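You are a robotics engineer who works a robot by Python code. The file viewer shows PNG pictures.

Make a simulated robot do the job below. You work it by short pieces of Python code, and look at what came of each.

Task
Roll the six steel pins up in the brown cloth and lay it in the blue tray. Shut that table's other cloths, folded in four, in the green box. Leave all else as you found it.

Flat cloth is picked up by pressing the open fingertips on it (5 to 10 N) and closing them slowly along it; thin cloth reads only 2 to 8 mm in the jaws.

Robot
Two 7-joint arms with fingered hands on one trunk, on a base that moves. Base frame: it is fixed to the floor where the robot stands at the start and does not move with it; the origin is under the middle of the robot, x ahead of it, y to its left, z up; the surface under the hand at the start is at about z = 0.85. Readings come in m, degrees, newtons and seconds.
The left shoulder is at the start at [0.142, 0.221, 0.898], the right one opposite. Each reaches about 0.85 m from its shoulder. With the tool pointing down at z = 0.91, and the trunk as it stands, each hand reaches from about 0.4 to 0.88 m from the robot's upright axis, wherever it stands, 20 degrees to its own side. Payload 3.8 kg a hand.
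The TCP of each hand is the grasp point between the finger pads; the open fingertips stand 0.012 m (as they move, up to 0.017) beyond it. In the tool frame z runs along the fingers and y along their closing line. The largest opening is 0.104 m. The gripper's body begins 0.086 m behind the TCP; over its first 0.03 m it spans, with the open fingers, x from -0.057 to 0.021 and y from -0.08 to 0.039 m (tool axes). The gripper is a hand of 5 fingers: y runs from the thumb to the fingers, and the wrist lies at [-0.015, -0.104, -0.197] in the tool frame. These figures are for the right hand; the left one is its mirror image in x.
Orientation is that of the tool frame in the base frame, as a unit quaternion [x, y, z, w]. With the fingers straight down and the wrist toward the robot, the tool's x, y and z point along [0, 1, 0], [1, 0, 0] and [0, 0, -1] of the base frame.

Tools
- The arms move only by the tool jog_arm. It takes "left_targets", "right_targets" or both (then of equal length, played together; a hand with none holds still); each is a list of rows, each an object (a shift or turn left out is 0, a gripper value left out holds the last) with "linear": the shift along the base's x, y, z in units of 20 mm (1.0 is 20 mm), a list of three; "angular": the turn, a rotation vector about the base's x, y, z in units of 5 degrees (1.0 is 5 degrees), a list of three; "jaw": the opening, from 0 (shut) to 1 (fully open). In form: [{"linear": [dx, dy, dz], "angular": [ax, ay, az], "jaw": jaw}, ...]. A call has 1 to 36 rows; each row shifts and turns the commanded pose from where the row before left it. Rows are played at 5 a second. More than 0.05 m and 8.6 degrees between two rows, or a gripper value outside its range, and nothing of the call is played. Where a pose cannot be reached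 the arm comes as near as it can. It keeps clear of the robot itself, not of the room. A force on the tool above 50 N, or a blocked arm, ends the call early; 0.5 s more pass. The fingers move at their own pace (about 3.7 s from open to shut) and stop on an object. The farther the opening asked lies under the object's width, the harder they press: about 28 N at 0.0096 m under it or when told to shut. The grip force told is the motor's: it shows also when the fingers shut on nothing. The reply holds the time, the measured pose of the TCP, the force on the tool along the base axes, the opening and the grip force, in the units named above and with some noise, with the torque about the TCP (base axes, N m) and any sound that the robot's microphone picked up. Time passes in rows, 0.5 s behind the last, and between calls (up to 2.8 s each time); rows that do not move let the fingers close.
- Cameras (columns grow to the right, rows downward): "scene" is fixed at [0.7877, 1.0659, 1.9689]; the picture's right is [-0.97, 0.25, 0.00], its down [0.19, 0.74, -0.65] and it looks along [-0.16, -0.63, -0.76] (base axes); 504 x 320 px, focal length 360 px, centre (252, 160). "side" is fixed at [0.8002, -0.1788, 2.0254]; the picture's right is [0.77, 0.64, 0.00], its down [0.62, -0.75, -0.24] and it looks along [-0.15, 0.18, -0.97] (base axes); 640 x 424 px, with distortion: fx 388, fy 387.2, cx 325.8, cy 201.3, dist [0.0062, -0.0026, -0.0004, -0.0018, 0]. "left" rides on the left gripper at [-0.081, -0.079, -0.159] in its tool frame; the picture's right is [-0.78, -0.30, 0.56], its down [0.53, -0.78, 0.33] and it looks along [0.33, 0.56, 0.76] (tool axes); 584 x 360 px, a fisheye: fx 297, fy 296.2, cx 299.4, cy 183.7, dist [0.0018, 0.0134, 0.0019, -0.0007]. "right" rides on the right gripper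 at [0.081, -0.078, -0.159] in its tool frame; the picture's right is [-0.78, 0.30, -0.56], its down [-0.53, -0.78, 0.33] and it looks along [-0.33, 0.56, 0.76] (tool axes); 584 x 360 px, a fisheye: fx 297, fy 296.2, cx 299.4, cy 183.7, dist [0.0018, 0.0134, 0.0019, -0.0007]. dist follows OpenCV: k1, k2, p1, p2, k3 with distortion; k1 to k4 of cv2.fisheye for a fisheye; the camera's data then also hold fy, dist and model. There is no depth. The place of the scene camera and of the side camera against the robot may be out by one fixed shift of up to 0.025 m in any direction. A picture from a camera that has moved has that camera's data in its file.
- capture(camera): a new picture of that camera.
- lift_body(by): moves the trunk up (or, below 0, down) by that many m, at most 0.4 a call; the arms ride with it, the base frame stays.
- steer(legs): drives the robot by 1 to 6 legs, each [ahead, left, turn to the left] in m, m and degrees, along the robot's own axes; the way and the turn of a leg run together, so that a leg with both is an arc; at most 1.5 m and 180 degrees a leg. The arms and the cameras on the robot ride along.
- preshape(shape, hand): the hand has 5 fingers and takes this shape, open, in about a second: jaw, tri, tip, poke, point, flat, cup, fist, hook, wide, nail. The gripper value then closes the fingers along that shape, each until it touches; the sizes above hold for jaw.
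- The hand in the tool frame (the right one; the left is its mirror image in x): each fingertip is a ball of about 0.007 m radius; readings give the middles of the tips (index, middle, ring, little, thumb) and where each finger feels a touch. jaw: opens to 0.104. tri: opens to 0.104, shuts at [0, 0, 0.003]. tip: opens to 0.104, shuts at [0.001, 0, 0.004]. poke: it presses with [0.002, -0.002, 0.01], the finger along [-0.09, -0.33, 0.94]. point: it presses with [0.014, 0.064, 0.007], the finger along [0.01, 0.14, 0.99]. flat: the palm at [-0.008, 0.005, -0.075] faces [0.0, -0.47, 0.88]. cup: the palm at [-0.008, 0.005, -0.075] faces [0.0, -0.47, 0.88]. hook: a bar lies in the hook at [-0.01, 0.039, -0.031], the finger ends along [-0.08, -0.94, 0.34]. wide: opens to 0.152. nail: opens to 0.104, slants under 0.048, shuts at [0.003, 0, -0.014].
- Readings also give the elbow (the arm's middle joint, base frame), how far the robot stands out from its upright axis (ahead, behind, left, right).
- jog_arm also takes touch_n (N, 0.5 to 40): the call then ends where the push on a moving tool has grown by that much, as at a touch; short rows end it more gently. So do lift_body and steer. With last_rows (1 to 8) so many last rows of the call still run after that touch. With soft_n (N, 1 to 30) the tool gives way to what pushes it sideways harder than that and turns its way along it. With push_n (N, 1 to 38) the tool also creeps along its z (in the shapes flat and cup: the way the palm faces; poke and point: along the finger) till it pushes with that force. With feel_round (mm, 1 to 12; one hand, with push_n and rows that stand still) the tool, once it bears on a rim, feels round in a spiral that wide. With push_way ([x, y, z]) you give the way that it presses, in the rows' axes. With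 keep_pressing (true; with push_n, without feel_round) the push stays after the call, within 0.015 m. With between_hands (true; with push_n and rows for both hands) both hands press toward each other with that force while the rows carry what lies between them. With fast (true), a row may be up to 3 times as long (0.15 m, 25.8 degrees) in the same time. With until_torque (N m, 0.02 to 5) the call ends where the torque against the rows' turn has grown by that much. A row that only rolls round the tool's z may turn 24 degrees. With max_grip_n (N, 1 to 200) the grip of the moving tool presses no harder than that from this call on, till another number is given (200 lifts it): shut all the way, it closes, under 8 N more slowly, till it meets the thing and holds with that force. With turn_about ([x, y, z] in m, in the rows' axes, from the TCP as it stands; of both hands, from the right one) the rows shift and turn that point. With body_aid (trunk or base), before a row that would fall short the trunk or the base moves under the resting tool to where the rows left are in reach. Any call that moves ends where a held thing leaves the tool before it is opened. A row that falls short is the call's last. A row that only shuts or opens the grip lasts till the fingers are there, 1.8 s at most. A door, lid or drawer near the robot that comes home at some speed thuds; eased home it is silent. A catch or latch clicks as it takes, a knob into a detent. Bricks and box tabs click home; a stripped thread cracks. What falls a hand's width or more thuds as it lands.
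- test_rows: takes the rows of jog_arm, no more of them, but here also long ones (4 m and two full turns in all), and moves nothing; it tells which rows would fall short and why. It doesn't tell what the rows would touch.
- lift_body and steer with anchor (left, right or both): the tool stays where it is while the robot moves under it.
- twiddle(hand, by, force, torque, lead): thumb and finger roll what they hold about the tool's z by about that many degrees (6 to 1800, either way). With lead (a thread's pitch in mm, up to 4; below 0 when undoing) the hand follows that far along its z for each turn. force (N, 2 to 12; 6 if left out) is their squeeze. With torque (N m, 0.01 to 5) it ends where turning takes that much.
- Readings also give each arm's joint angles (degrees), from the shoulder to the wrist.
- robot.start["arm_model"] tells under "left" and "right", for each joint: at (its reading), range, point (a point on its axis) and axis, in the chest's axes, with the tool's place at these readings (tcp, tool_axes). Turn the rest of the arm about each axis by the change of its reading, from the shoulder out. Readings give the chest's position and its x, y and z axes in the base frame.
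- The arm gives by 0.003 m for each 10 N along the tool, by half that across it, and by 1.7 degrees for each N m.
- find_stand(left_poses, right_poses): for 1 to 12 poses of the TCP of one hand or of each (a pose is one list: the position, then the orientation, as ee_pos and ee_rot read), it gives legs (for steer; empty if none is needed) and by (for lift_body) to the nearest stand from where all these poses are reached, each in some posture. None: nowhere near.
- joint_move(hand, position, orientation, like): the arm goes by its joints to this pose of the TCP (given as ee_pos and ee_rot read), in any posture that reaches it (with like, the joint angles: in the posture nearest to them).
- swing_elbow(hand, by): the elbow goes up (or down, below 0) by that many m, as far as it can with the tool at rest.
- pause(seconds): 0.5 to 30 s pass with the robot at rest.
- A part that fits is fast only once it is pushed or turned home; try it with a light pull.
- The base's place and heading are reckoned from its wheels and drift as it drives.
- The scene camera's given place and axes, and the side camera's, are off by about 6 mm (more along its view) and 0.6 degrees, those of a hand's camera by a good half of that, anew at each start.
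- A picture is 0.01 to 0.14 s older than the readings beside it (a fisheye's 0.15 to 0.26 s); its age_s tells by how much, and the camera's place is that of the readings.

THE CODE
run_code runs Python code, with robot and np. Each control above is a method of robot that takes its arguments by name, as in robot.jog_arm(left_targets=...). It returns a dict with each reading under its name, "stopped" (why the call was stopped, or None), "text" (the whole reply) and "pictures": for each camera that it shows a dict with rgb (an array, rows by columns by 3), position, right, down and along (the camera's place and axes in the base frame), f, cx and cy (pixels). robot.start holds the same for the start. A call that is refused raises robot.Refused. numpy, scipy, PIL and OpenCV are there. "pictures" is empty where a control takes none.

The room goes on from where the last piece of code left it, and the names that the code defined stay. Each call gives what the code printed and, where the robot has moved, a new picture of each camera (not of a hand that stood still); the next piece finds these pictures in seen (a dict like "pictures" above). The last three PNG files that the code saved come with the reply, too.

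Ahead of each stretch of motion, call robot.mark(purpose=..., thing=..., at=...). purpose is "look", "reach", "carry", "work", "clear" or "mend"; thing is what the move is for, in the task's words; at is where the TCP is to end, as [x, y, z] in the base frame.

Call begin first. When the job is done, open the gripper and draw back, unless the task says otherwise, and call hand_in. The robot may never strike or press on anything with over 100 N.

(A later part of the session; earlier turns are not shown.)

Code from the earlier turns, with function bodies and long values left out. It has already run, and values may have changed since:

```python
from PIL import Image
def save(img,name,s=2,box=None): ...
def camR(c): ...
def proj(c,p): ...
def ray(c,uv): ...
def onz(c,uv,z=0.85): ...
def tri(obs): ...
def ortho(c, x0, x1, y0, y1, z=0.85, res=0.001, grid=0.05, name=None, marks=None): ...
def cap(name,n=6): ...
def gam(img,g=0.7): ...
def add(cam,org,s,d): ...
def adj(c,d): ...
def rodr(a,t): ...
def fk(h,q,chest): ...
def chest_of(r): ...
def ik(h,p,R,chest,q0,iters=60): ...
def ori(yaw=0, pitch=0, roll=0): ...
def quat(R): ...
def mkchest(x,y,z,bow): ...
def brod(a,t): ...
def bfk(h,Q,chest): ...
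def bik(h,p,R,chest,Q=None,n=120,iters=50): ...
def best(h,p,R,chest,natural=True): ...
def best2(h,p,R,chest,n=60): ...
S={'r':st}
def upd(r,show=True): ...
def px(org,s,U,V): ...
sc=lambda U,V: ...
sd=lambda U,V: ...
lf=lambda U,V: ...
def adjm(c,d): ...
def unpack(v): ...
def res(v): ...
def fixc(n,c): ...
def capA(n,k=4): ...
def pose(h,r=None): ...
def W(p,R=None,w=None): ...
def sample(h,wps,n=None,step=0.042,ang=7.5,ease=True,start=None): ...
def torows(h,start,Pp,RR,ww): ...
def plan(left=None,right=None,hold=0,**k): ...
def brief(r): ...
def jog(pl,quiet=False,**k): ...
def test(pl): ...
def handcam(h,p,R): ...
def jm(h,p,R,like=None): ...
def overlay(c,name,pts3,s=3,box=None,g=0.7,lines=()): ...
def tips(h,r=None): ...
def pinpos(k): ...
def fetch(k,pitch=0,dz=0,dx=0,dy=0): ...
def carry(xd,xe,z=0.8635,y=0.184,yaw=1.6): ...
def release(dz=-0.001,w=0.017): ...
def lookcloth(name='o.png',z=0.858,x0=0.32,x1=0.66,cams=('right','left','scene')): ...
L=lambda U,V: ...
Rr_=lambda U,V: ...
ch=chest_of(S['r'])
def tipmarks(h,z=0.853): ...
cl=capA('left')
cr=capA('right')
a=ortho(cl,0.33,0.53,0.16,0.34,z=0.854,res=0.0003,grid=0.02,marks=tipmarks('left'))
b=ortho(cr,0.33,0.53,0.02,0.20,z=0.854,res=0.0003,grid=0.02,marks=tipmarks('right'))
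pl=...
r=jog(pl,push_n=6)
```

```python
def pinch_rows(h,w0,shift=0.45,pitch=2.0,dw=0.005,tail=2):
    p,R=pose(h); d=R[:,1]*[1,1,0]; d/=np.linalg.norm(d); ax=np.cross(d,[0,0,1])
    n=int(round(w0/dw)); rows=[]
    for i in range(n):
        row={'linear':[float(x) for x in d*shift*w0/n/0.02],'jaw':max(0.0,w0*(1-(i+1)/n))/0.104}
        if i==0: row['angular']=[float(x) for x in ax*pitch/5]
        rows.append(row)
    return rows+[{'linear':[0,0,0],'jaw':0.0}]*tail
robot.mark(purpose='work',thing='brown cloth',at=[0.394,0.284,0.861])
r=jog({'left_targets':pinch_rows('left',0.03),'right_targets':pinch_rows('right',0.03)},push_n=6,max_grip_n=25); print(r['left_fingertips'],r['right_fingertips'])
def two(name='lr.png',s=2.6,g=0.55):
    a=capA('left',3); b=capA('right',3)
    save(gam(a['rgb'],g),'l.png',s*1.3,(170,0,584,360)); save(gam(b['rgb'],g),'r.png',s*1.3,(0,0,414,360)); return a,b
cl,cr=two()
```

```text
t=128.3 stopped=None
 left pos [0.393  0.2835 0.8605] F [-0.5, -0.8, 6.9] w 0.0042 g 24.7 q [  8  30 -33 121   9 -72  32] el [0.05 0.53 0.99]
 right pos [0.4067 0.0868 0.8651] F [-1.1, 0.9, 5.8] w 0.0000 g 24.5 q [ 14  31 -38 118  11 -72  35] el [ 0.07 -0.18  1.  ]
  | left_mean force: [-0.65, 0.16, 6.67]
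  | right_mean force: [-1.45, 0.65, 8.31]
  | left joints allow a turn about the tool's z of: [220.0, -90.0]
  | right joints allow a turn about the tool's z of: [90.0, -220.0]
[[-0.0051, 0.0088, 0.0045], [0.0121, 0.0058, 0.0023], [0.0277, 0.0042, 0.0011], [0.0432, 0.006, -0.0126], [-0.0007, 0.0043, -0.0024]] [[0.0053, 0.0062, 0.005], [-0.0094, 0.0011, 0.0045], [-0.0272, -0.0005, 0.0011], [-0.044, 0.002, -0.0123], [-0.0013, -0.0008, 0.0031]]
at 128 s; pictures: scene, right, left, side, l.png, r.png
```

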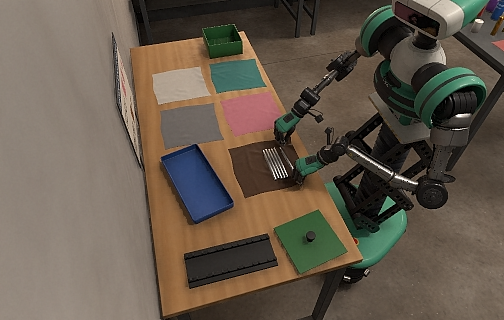

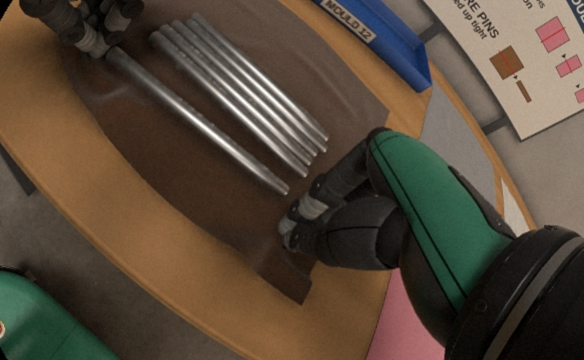

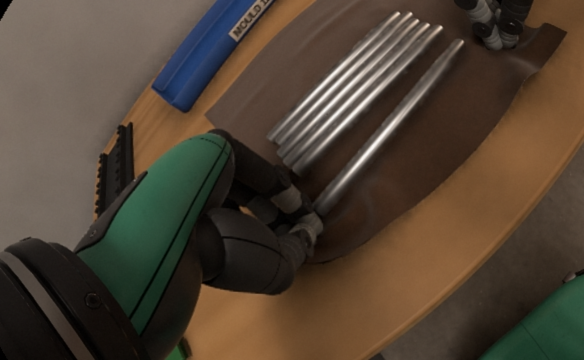

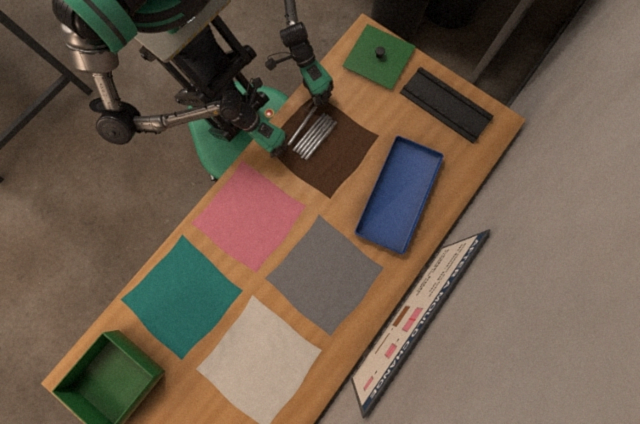

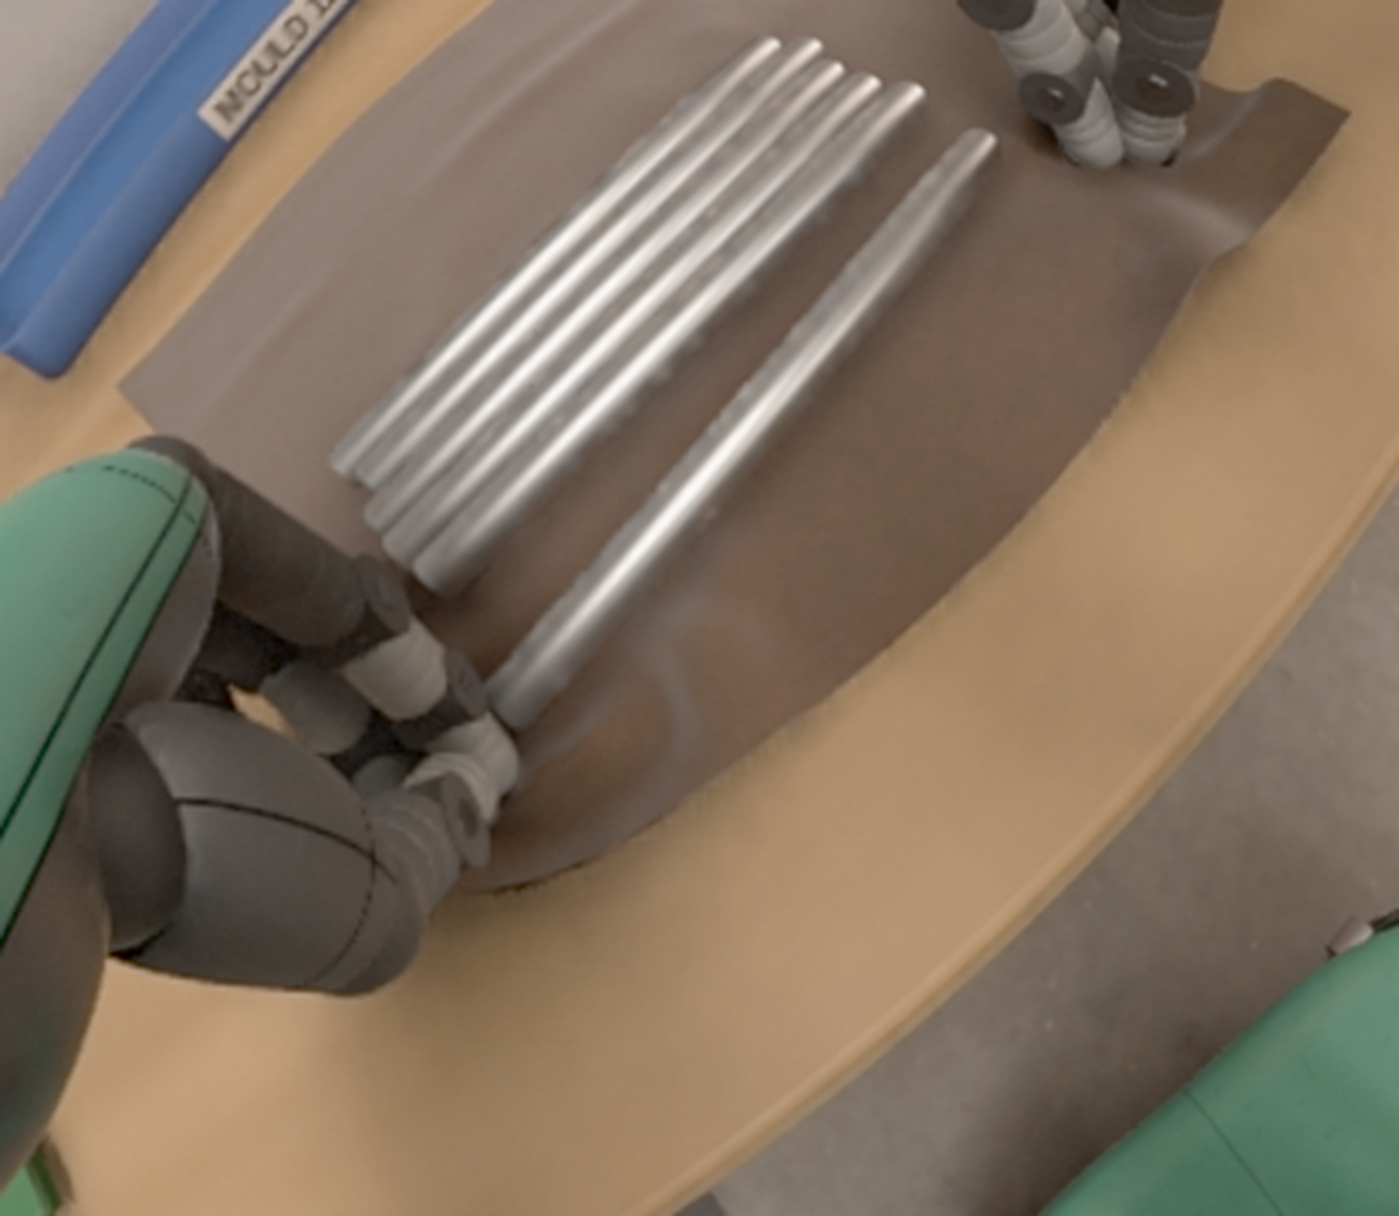

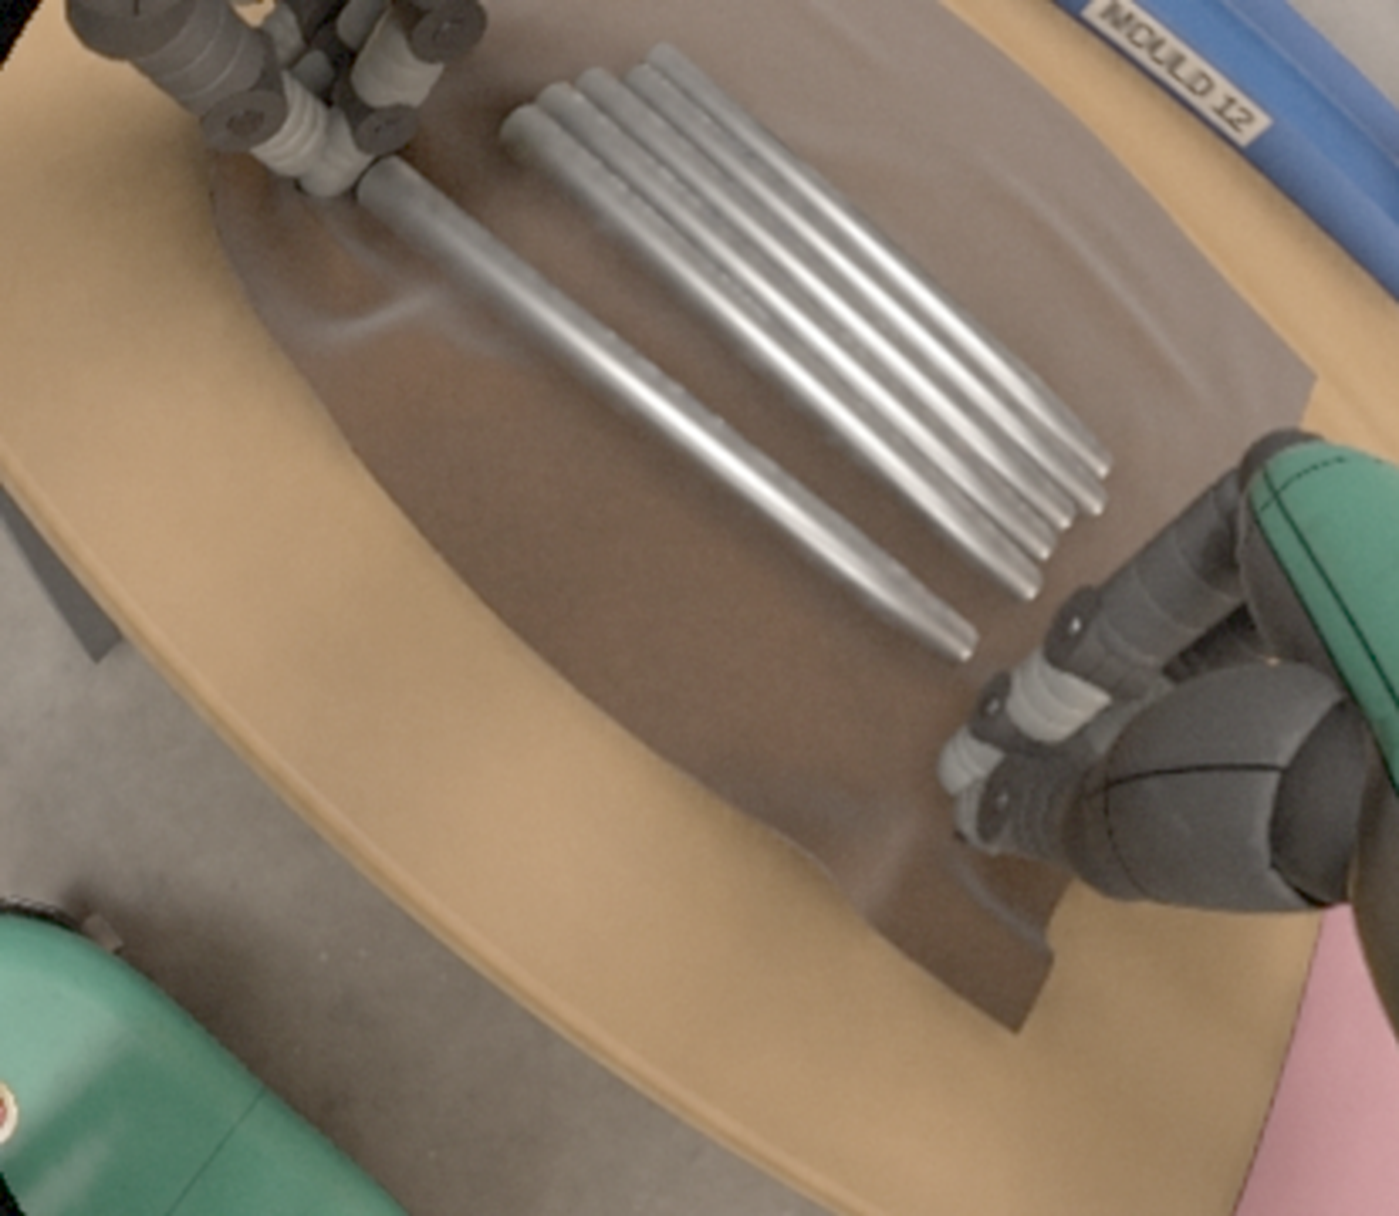

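```python
robot.mark(purpose='work',thing='brown cloth',at=[0.40,0.284,0.873])
r=jog({'left_targets':[{'linear':[0.05,0,0.3]}]*2,'right_targets':[{'linear':[0.0,0,0.3]}]*2}); print(r['left_fingertips'],r['right_fingertips'])
cl,cr=two()
```

```text
t=129.3 stopped=None
 left pos [0.3951 0.2841 0.8698] F [0.1, -0.4, 0.1] w 0.0039 g 25.4 q [  9  30 -33 122  10 -74  32] el [0.05 0.54 0.99]
 right pos [0.4074 0.086  0.8738] F [0.3, 0.0, -0.2] w 0.0000 g 25.0 q [ 15  32 -38 119  12 -74  35] el [ 0.07 -0.18  1.  ]
  | left joints allow a turn about the tool's z of: [220.0, -90.0]
  | right joints allow a turn about the tool's z of: [90.0, -220.0]
[[-0.0039, 0.0098, 0.0042], [0.0109, 0.0055, 0.0025], [0.028, 0.0032, 0.0004], [0.0432, 0.006, -0.0126], [-0.0007, 0.0043, -0.0024]] [[0.0072, 0.0052, 0.0046], [-0.008, 0.0002, 0.0035], [-0.0272, -0.0005, 0.0011], [-0.044, 0.002, -0.0123], [0.0005, -0.0012, 0.0031]]
at 129 s; pictures: scene, right, left, side, l.png, r.png
```

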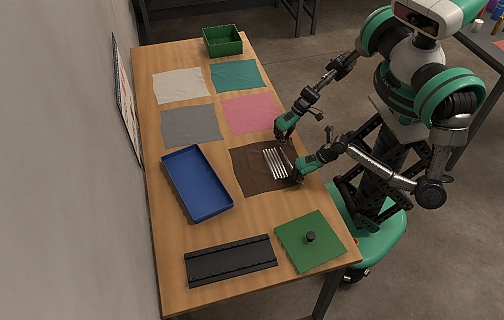

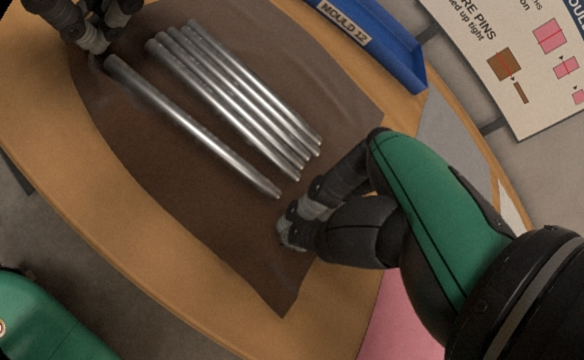

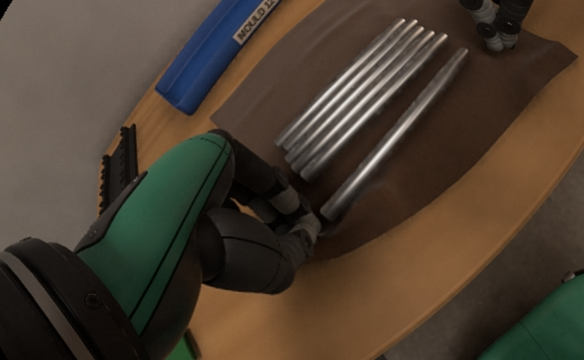

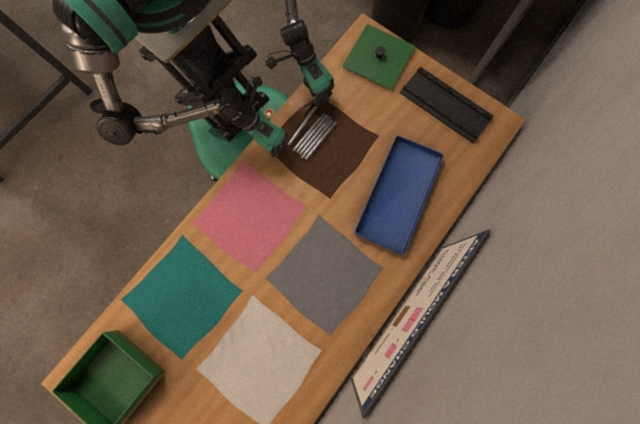

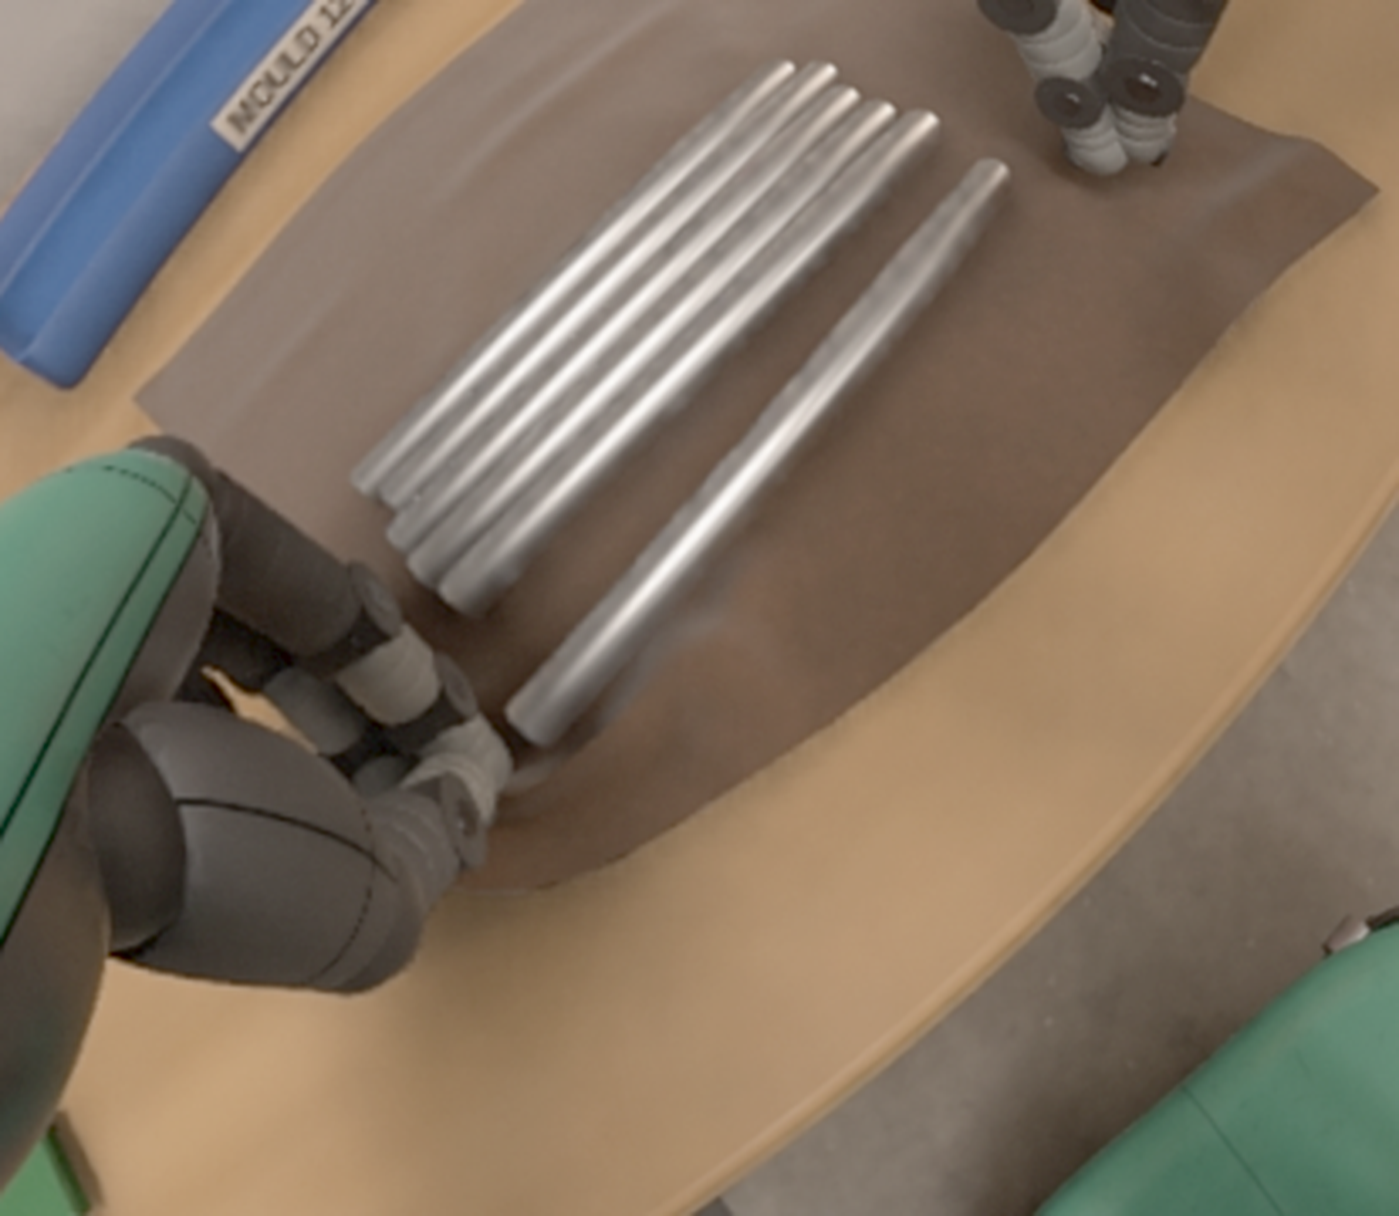

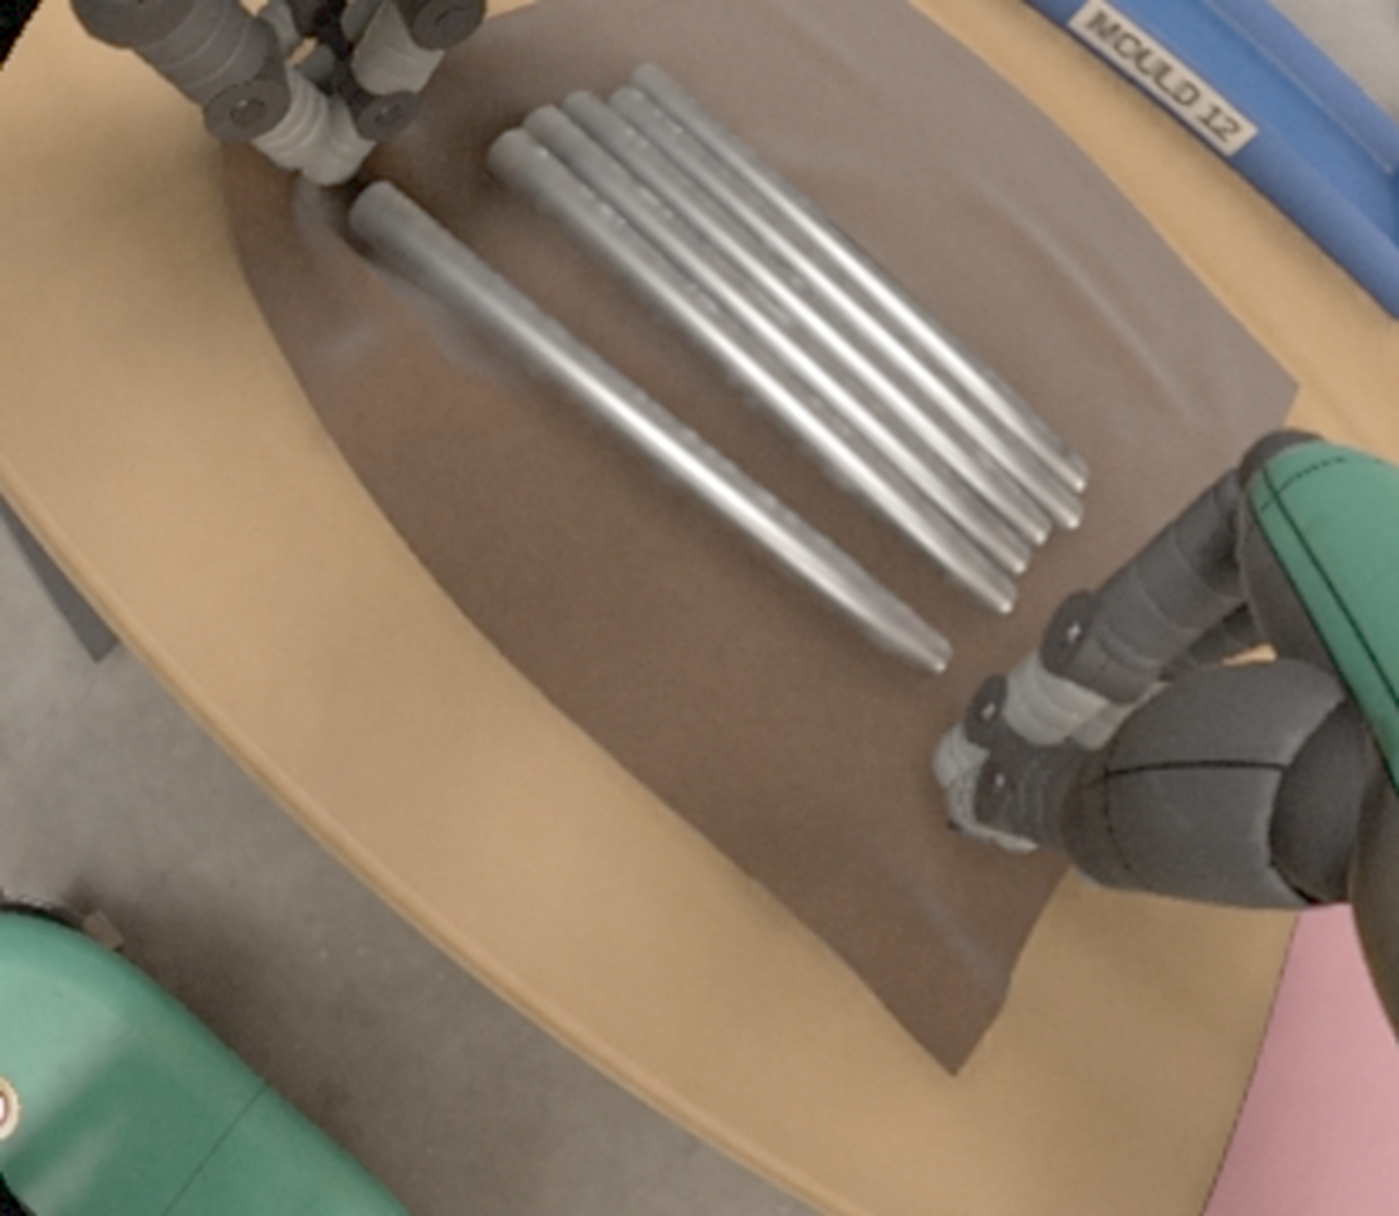

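```python
robot.mark(purpose='mend',thing='brown cloth',at=[0.399,0.076,0.865])
pl=plan(right=[W([0.402,0.079,0.876],ori(12,2),0.04),W([0.399,0.076,0.870])],n=7)
r=jog(pl,quiet=True); t0_=np.array(r['right_ft_torque']); f0_=np.array(r['right_force']); print(r['right_fingertips'],t0_,f0_)
cr=capA('right'); b=ortho(cr,0.33,0.50,0.02,0.20,z=0.855,res=0.0002,grid=0.02,marks=tipmarks('right')); Image.fromarray(gam(b)).save('o.png')
```

```text
[[0.0058, 0.0269, 0.0042], [-0.0114, 0.0269, 0.0043], [-0.0278, 0.0268, 0.0005], [-0.0422, 0.0311, -0.0122], [-0.0005, -0.0282, 0.0022]] [-0.03  0.03  0.  ] [ 0.3  0.2 -0.3]
at 131 s; pictures: scene, right, side, o.png
```

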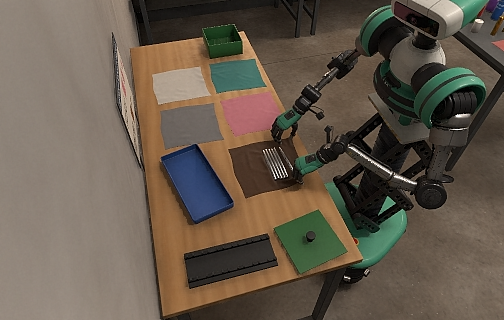

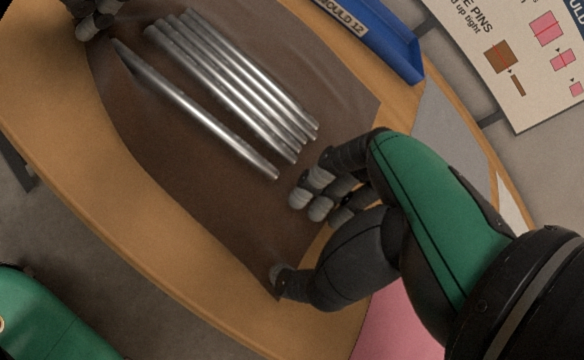

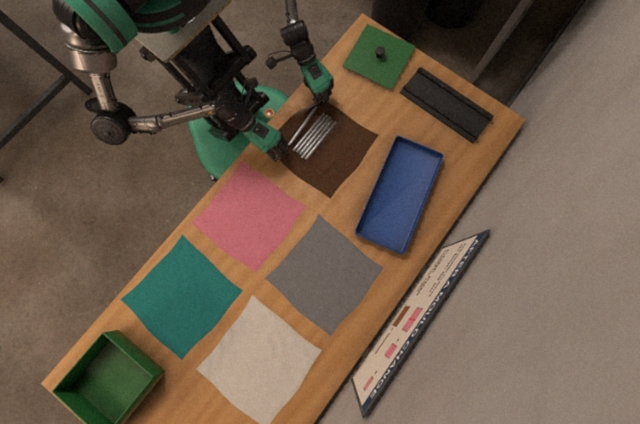

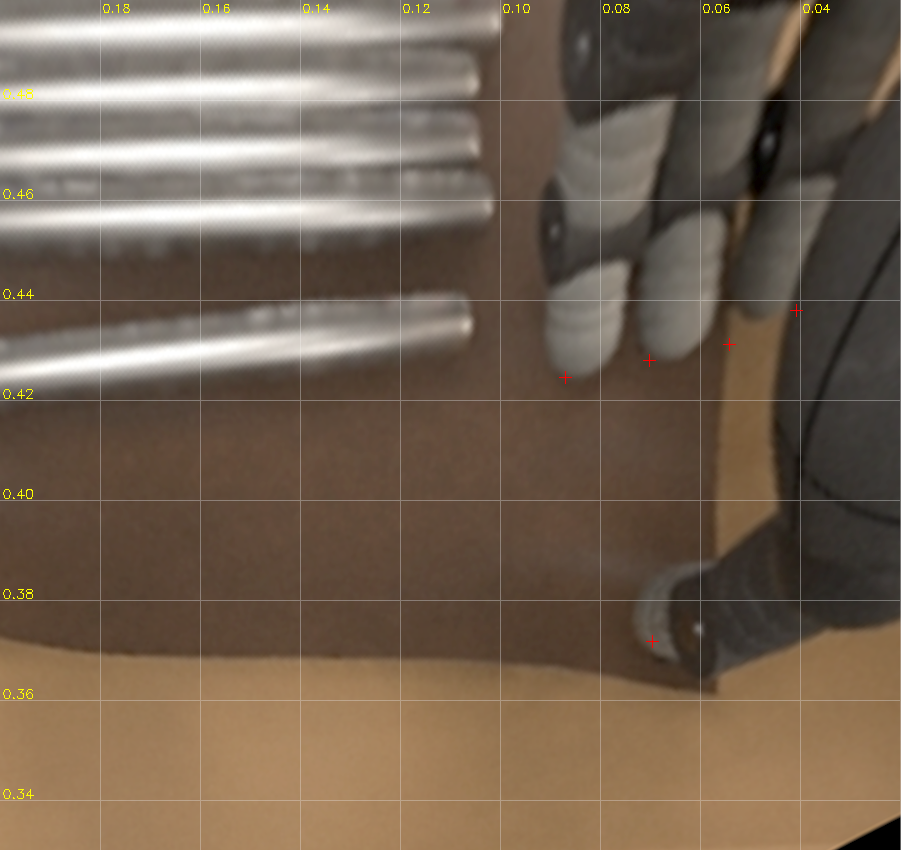

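```python
def share(h,r=None,t0=(0,0,0),f0=(0,0,0)):
    r=r or S['r']; p,R=pose(h,r); F=np.array(r.get(h+'_mean force',r[h+'_force']))-f0; T=np.array(r[h+'_ft_torque'])-t0
    Ft=np.array(r[h+'_force'])-f0; Ft=Ft@R; Tt=T@R
    # contact at z=+0.011: Tx = y*Fz - z*Fy
    y=(Tt[0]+0.011*Ft[1])/Ft[2]; x=(0.011*Ft[0]-Tt[1])/Ft[2]
    tp=np.array(r[h+'_fingertips']); yt=tp[4,1]; yf=tp[:2,1].mean()
    print(h,'F',F.round(1),'centre of push x %.4f y %.4f thumb share %.2f'%(x,y,(yf-y)/(yf-yt)),'tips z',tp[[0,1,2,4],2],'y',tp[[0,1,4],1])
r=jog({'right_targets':[{'linear':[0,0,-0.2]}]+[{'linear':[0,0,0]}]*5},push_n=9); share('right',t0=t0_,f0=f0_)
```

```text
t=132.9 stopped=None
 left pos [0.3953 0.284  0.8699] F [0.3, 0.1, 0.7] w 0.0001 g 24.7 q [  9  30 -33 122  10 -74  32] el [0.05 0.53 0.99]
 right pos [0.3996 0.0758 0.8657] F [-0.4, -0.7, 8.4] w 0.0398 g 0.0 q [ 13  33 -37 120  12 -72  35] el [ 0.06 -0.18  1.  ]
  | left_mean force: [0.51, -0.16, 0.57]
  | right_mean force: [-0.54, -0.12, 10.38]
  | right_touch: [-, -, -, -, [0.0028, -0.0317, 0.0118]]
  | right joints allow a turn about the tool's z of: [90.0, -220.0]
right F [-0.8 -0.3 10.7] centre of push x -0.0035 y -0.0283 thumb share 1.00 tips z [0.0042 0.0043 0.0005 0.0022] y [ 0.0269  0.0269 -0.0282]
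at 133 s; pictures: scene, right, side
```

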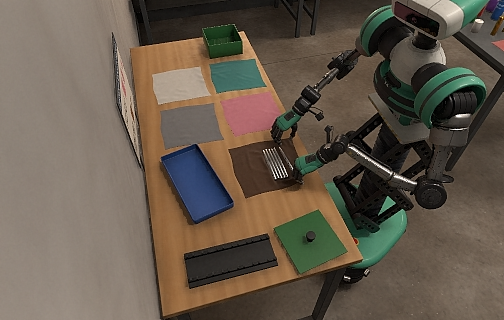

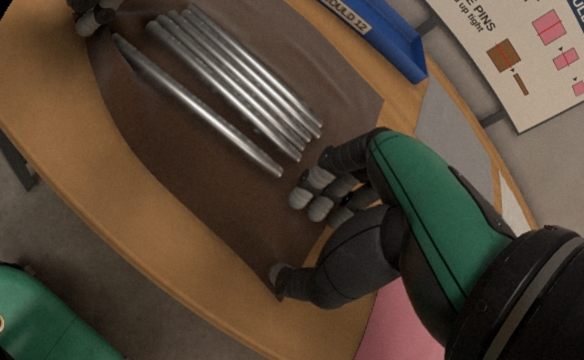

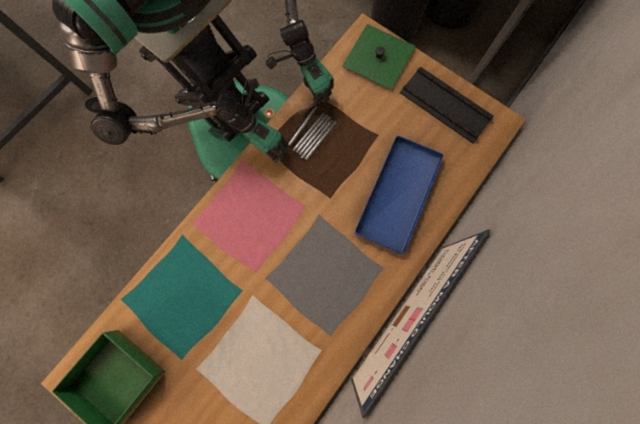

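```python
print(r['left_fingertips'])
cl=capA('left',6); cr=capA('right',6)
save(gam(cl['rgb'],0.5),'l.png',6,(230,90,440,300)); save(gam(cr['rgb'],0.5),'r.png',7,(40,0,220,160)); save(gam(cl['rgb'],0.55),'l2.png',10,(440,0,584,100))
```

```text
[[-0.0067, -0.0004, 0.0002], [0.0121, 0.0042, 0.0028], [0.0275, 0.0012, 0.0014], [0.0423, 0.0039, -0.0114], [0.0015, 0.0127, -0.0055]]
at 133 s; pictures: l.png, r.png, l2.png
```

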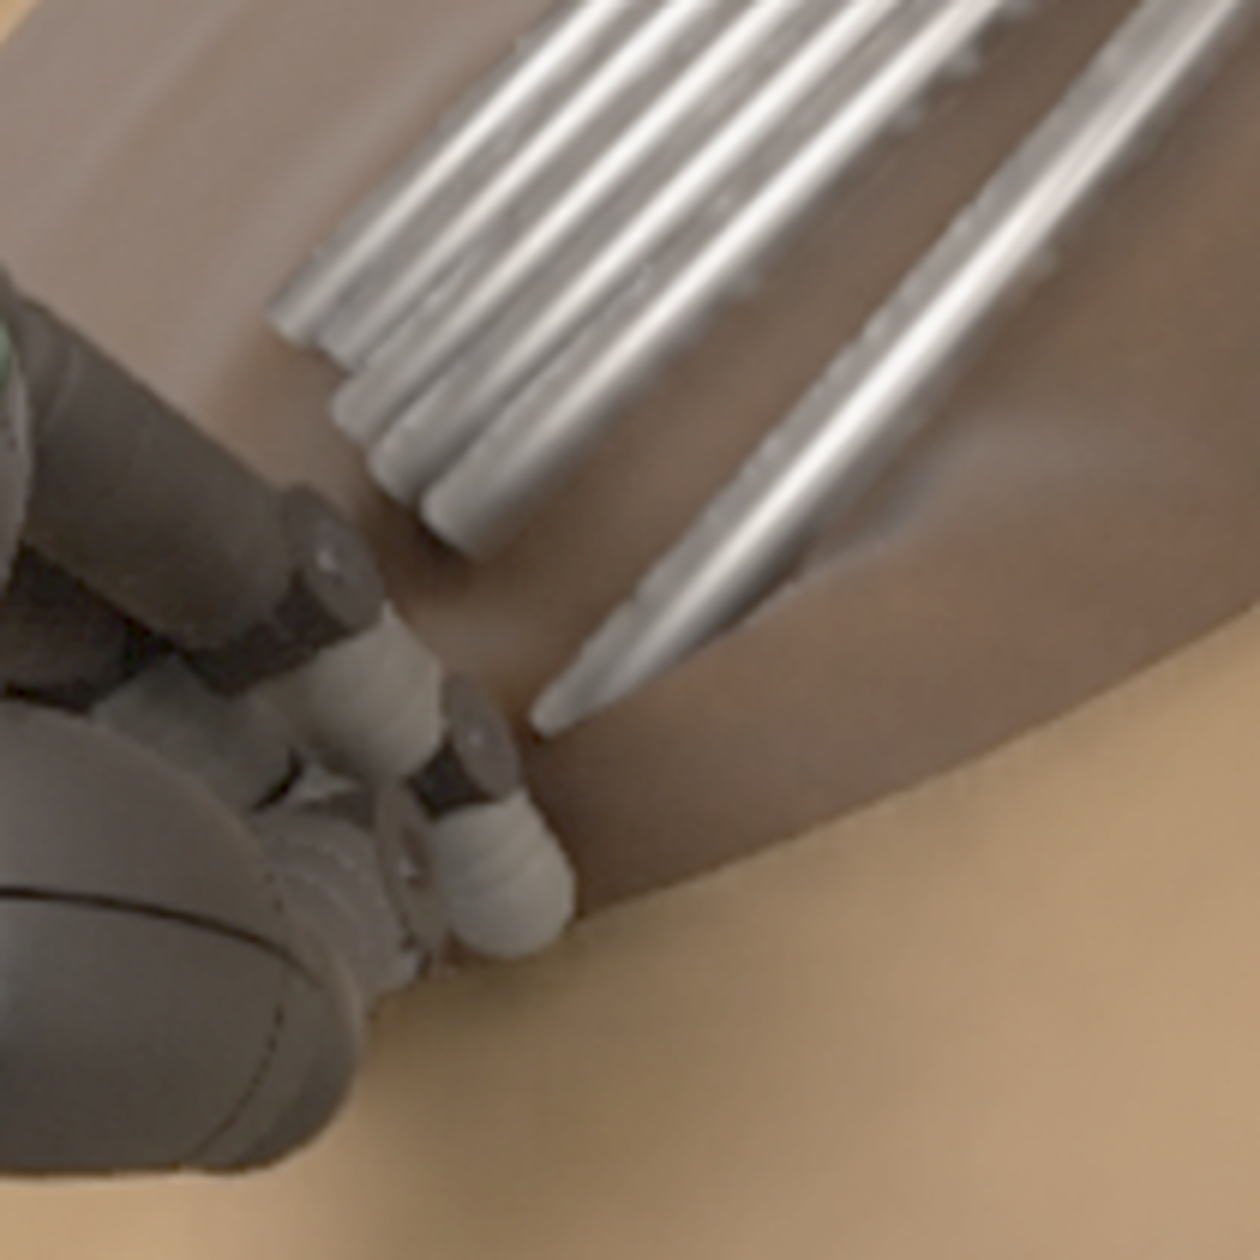

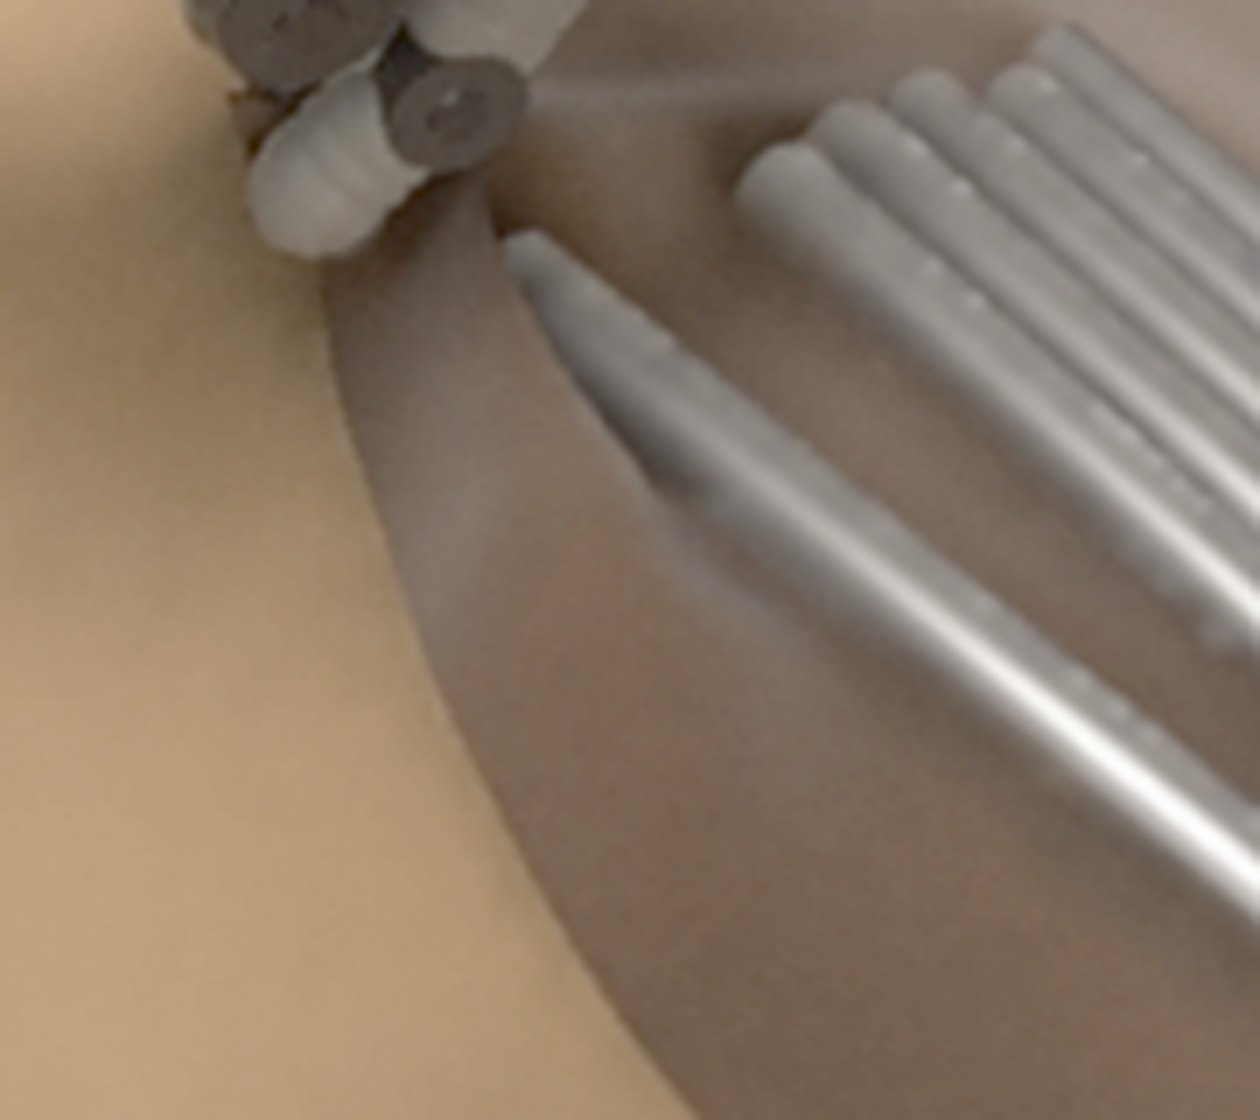

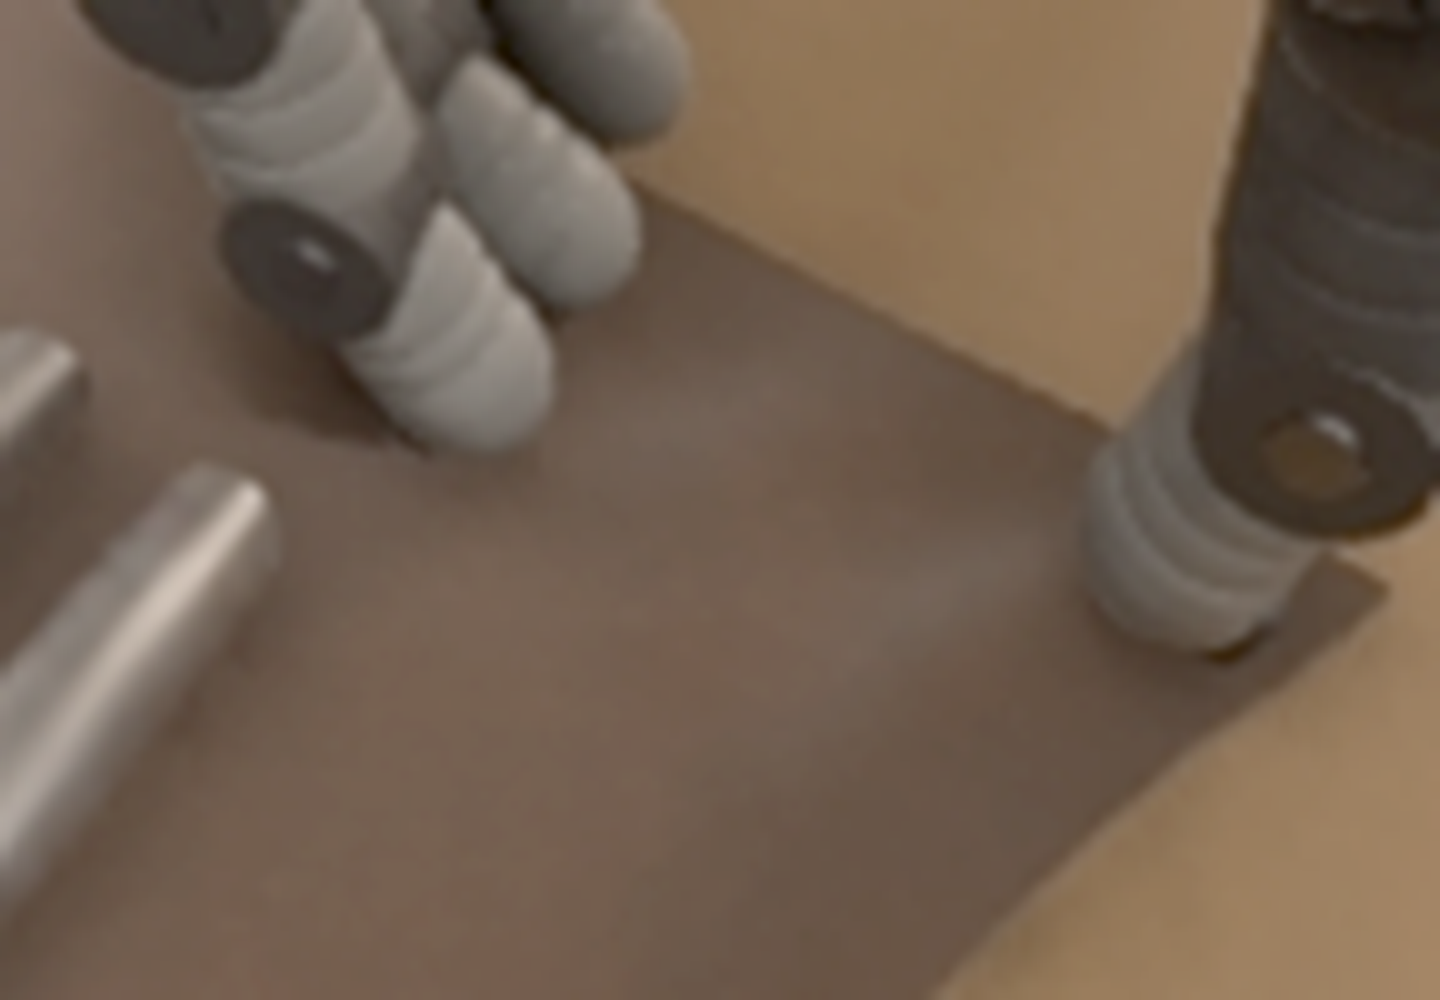

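```python
p,R=pose('right'); d=R[:,1]*[1,1,0]; d/=np.linalg.norm(d); ax=np.cross(d,[0,0,1])
rows=[{'angular':[float(x) for x in ax*(-1.5)/5]}]+[{'linear':[float(x) for x in d*0.002/0.02],'jaw':w/0.104} for w in (0.036,0.032,0.028)]+[{'linear':[0,0,0]}]
r=jog({'right_targets':rows},push_n=9,max_grip_n=12); share('right',t0=t0_,f0=f0_)
cl=capA('left',6); save(gam(cl['rgb'],0.55),'l2.png',10,(440,0,584,100))
```

```text
t=134.5 stopped=None
 left pos [0.3954 0.2844 0.8699] F [0.5, -0.1, 0.5] w 0.0001 g 25.0 q [  9  30 -33 122  10 -74  32] el [0.05 0.54 0.99]
 right pos [0.4069 0.0783 0.8642] F [1.9, 0.9, 8.9] w 0.0221 g 2.3 q [ 14  32 -37 118  13 -73  35] el [ 0.07 -0.18  1.  ]
  | right joints allow a turn about the tool's z of: [90.0, -220.0]
right F [1.6 0.7 9.2] centre of push x 0.0075 y 0.0128 thumb share 0.14 tips z [ 0.0033  0.002  -0.0001  0.0012] y [ 0.016   0.0179 -0.0118]
at 135 s; pictures: scene, right, side, l2.png
```

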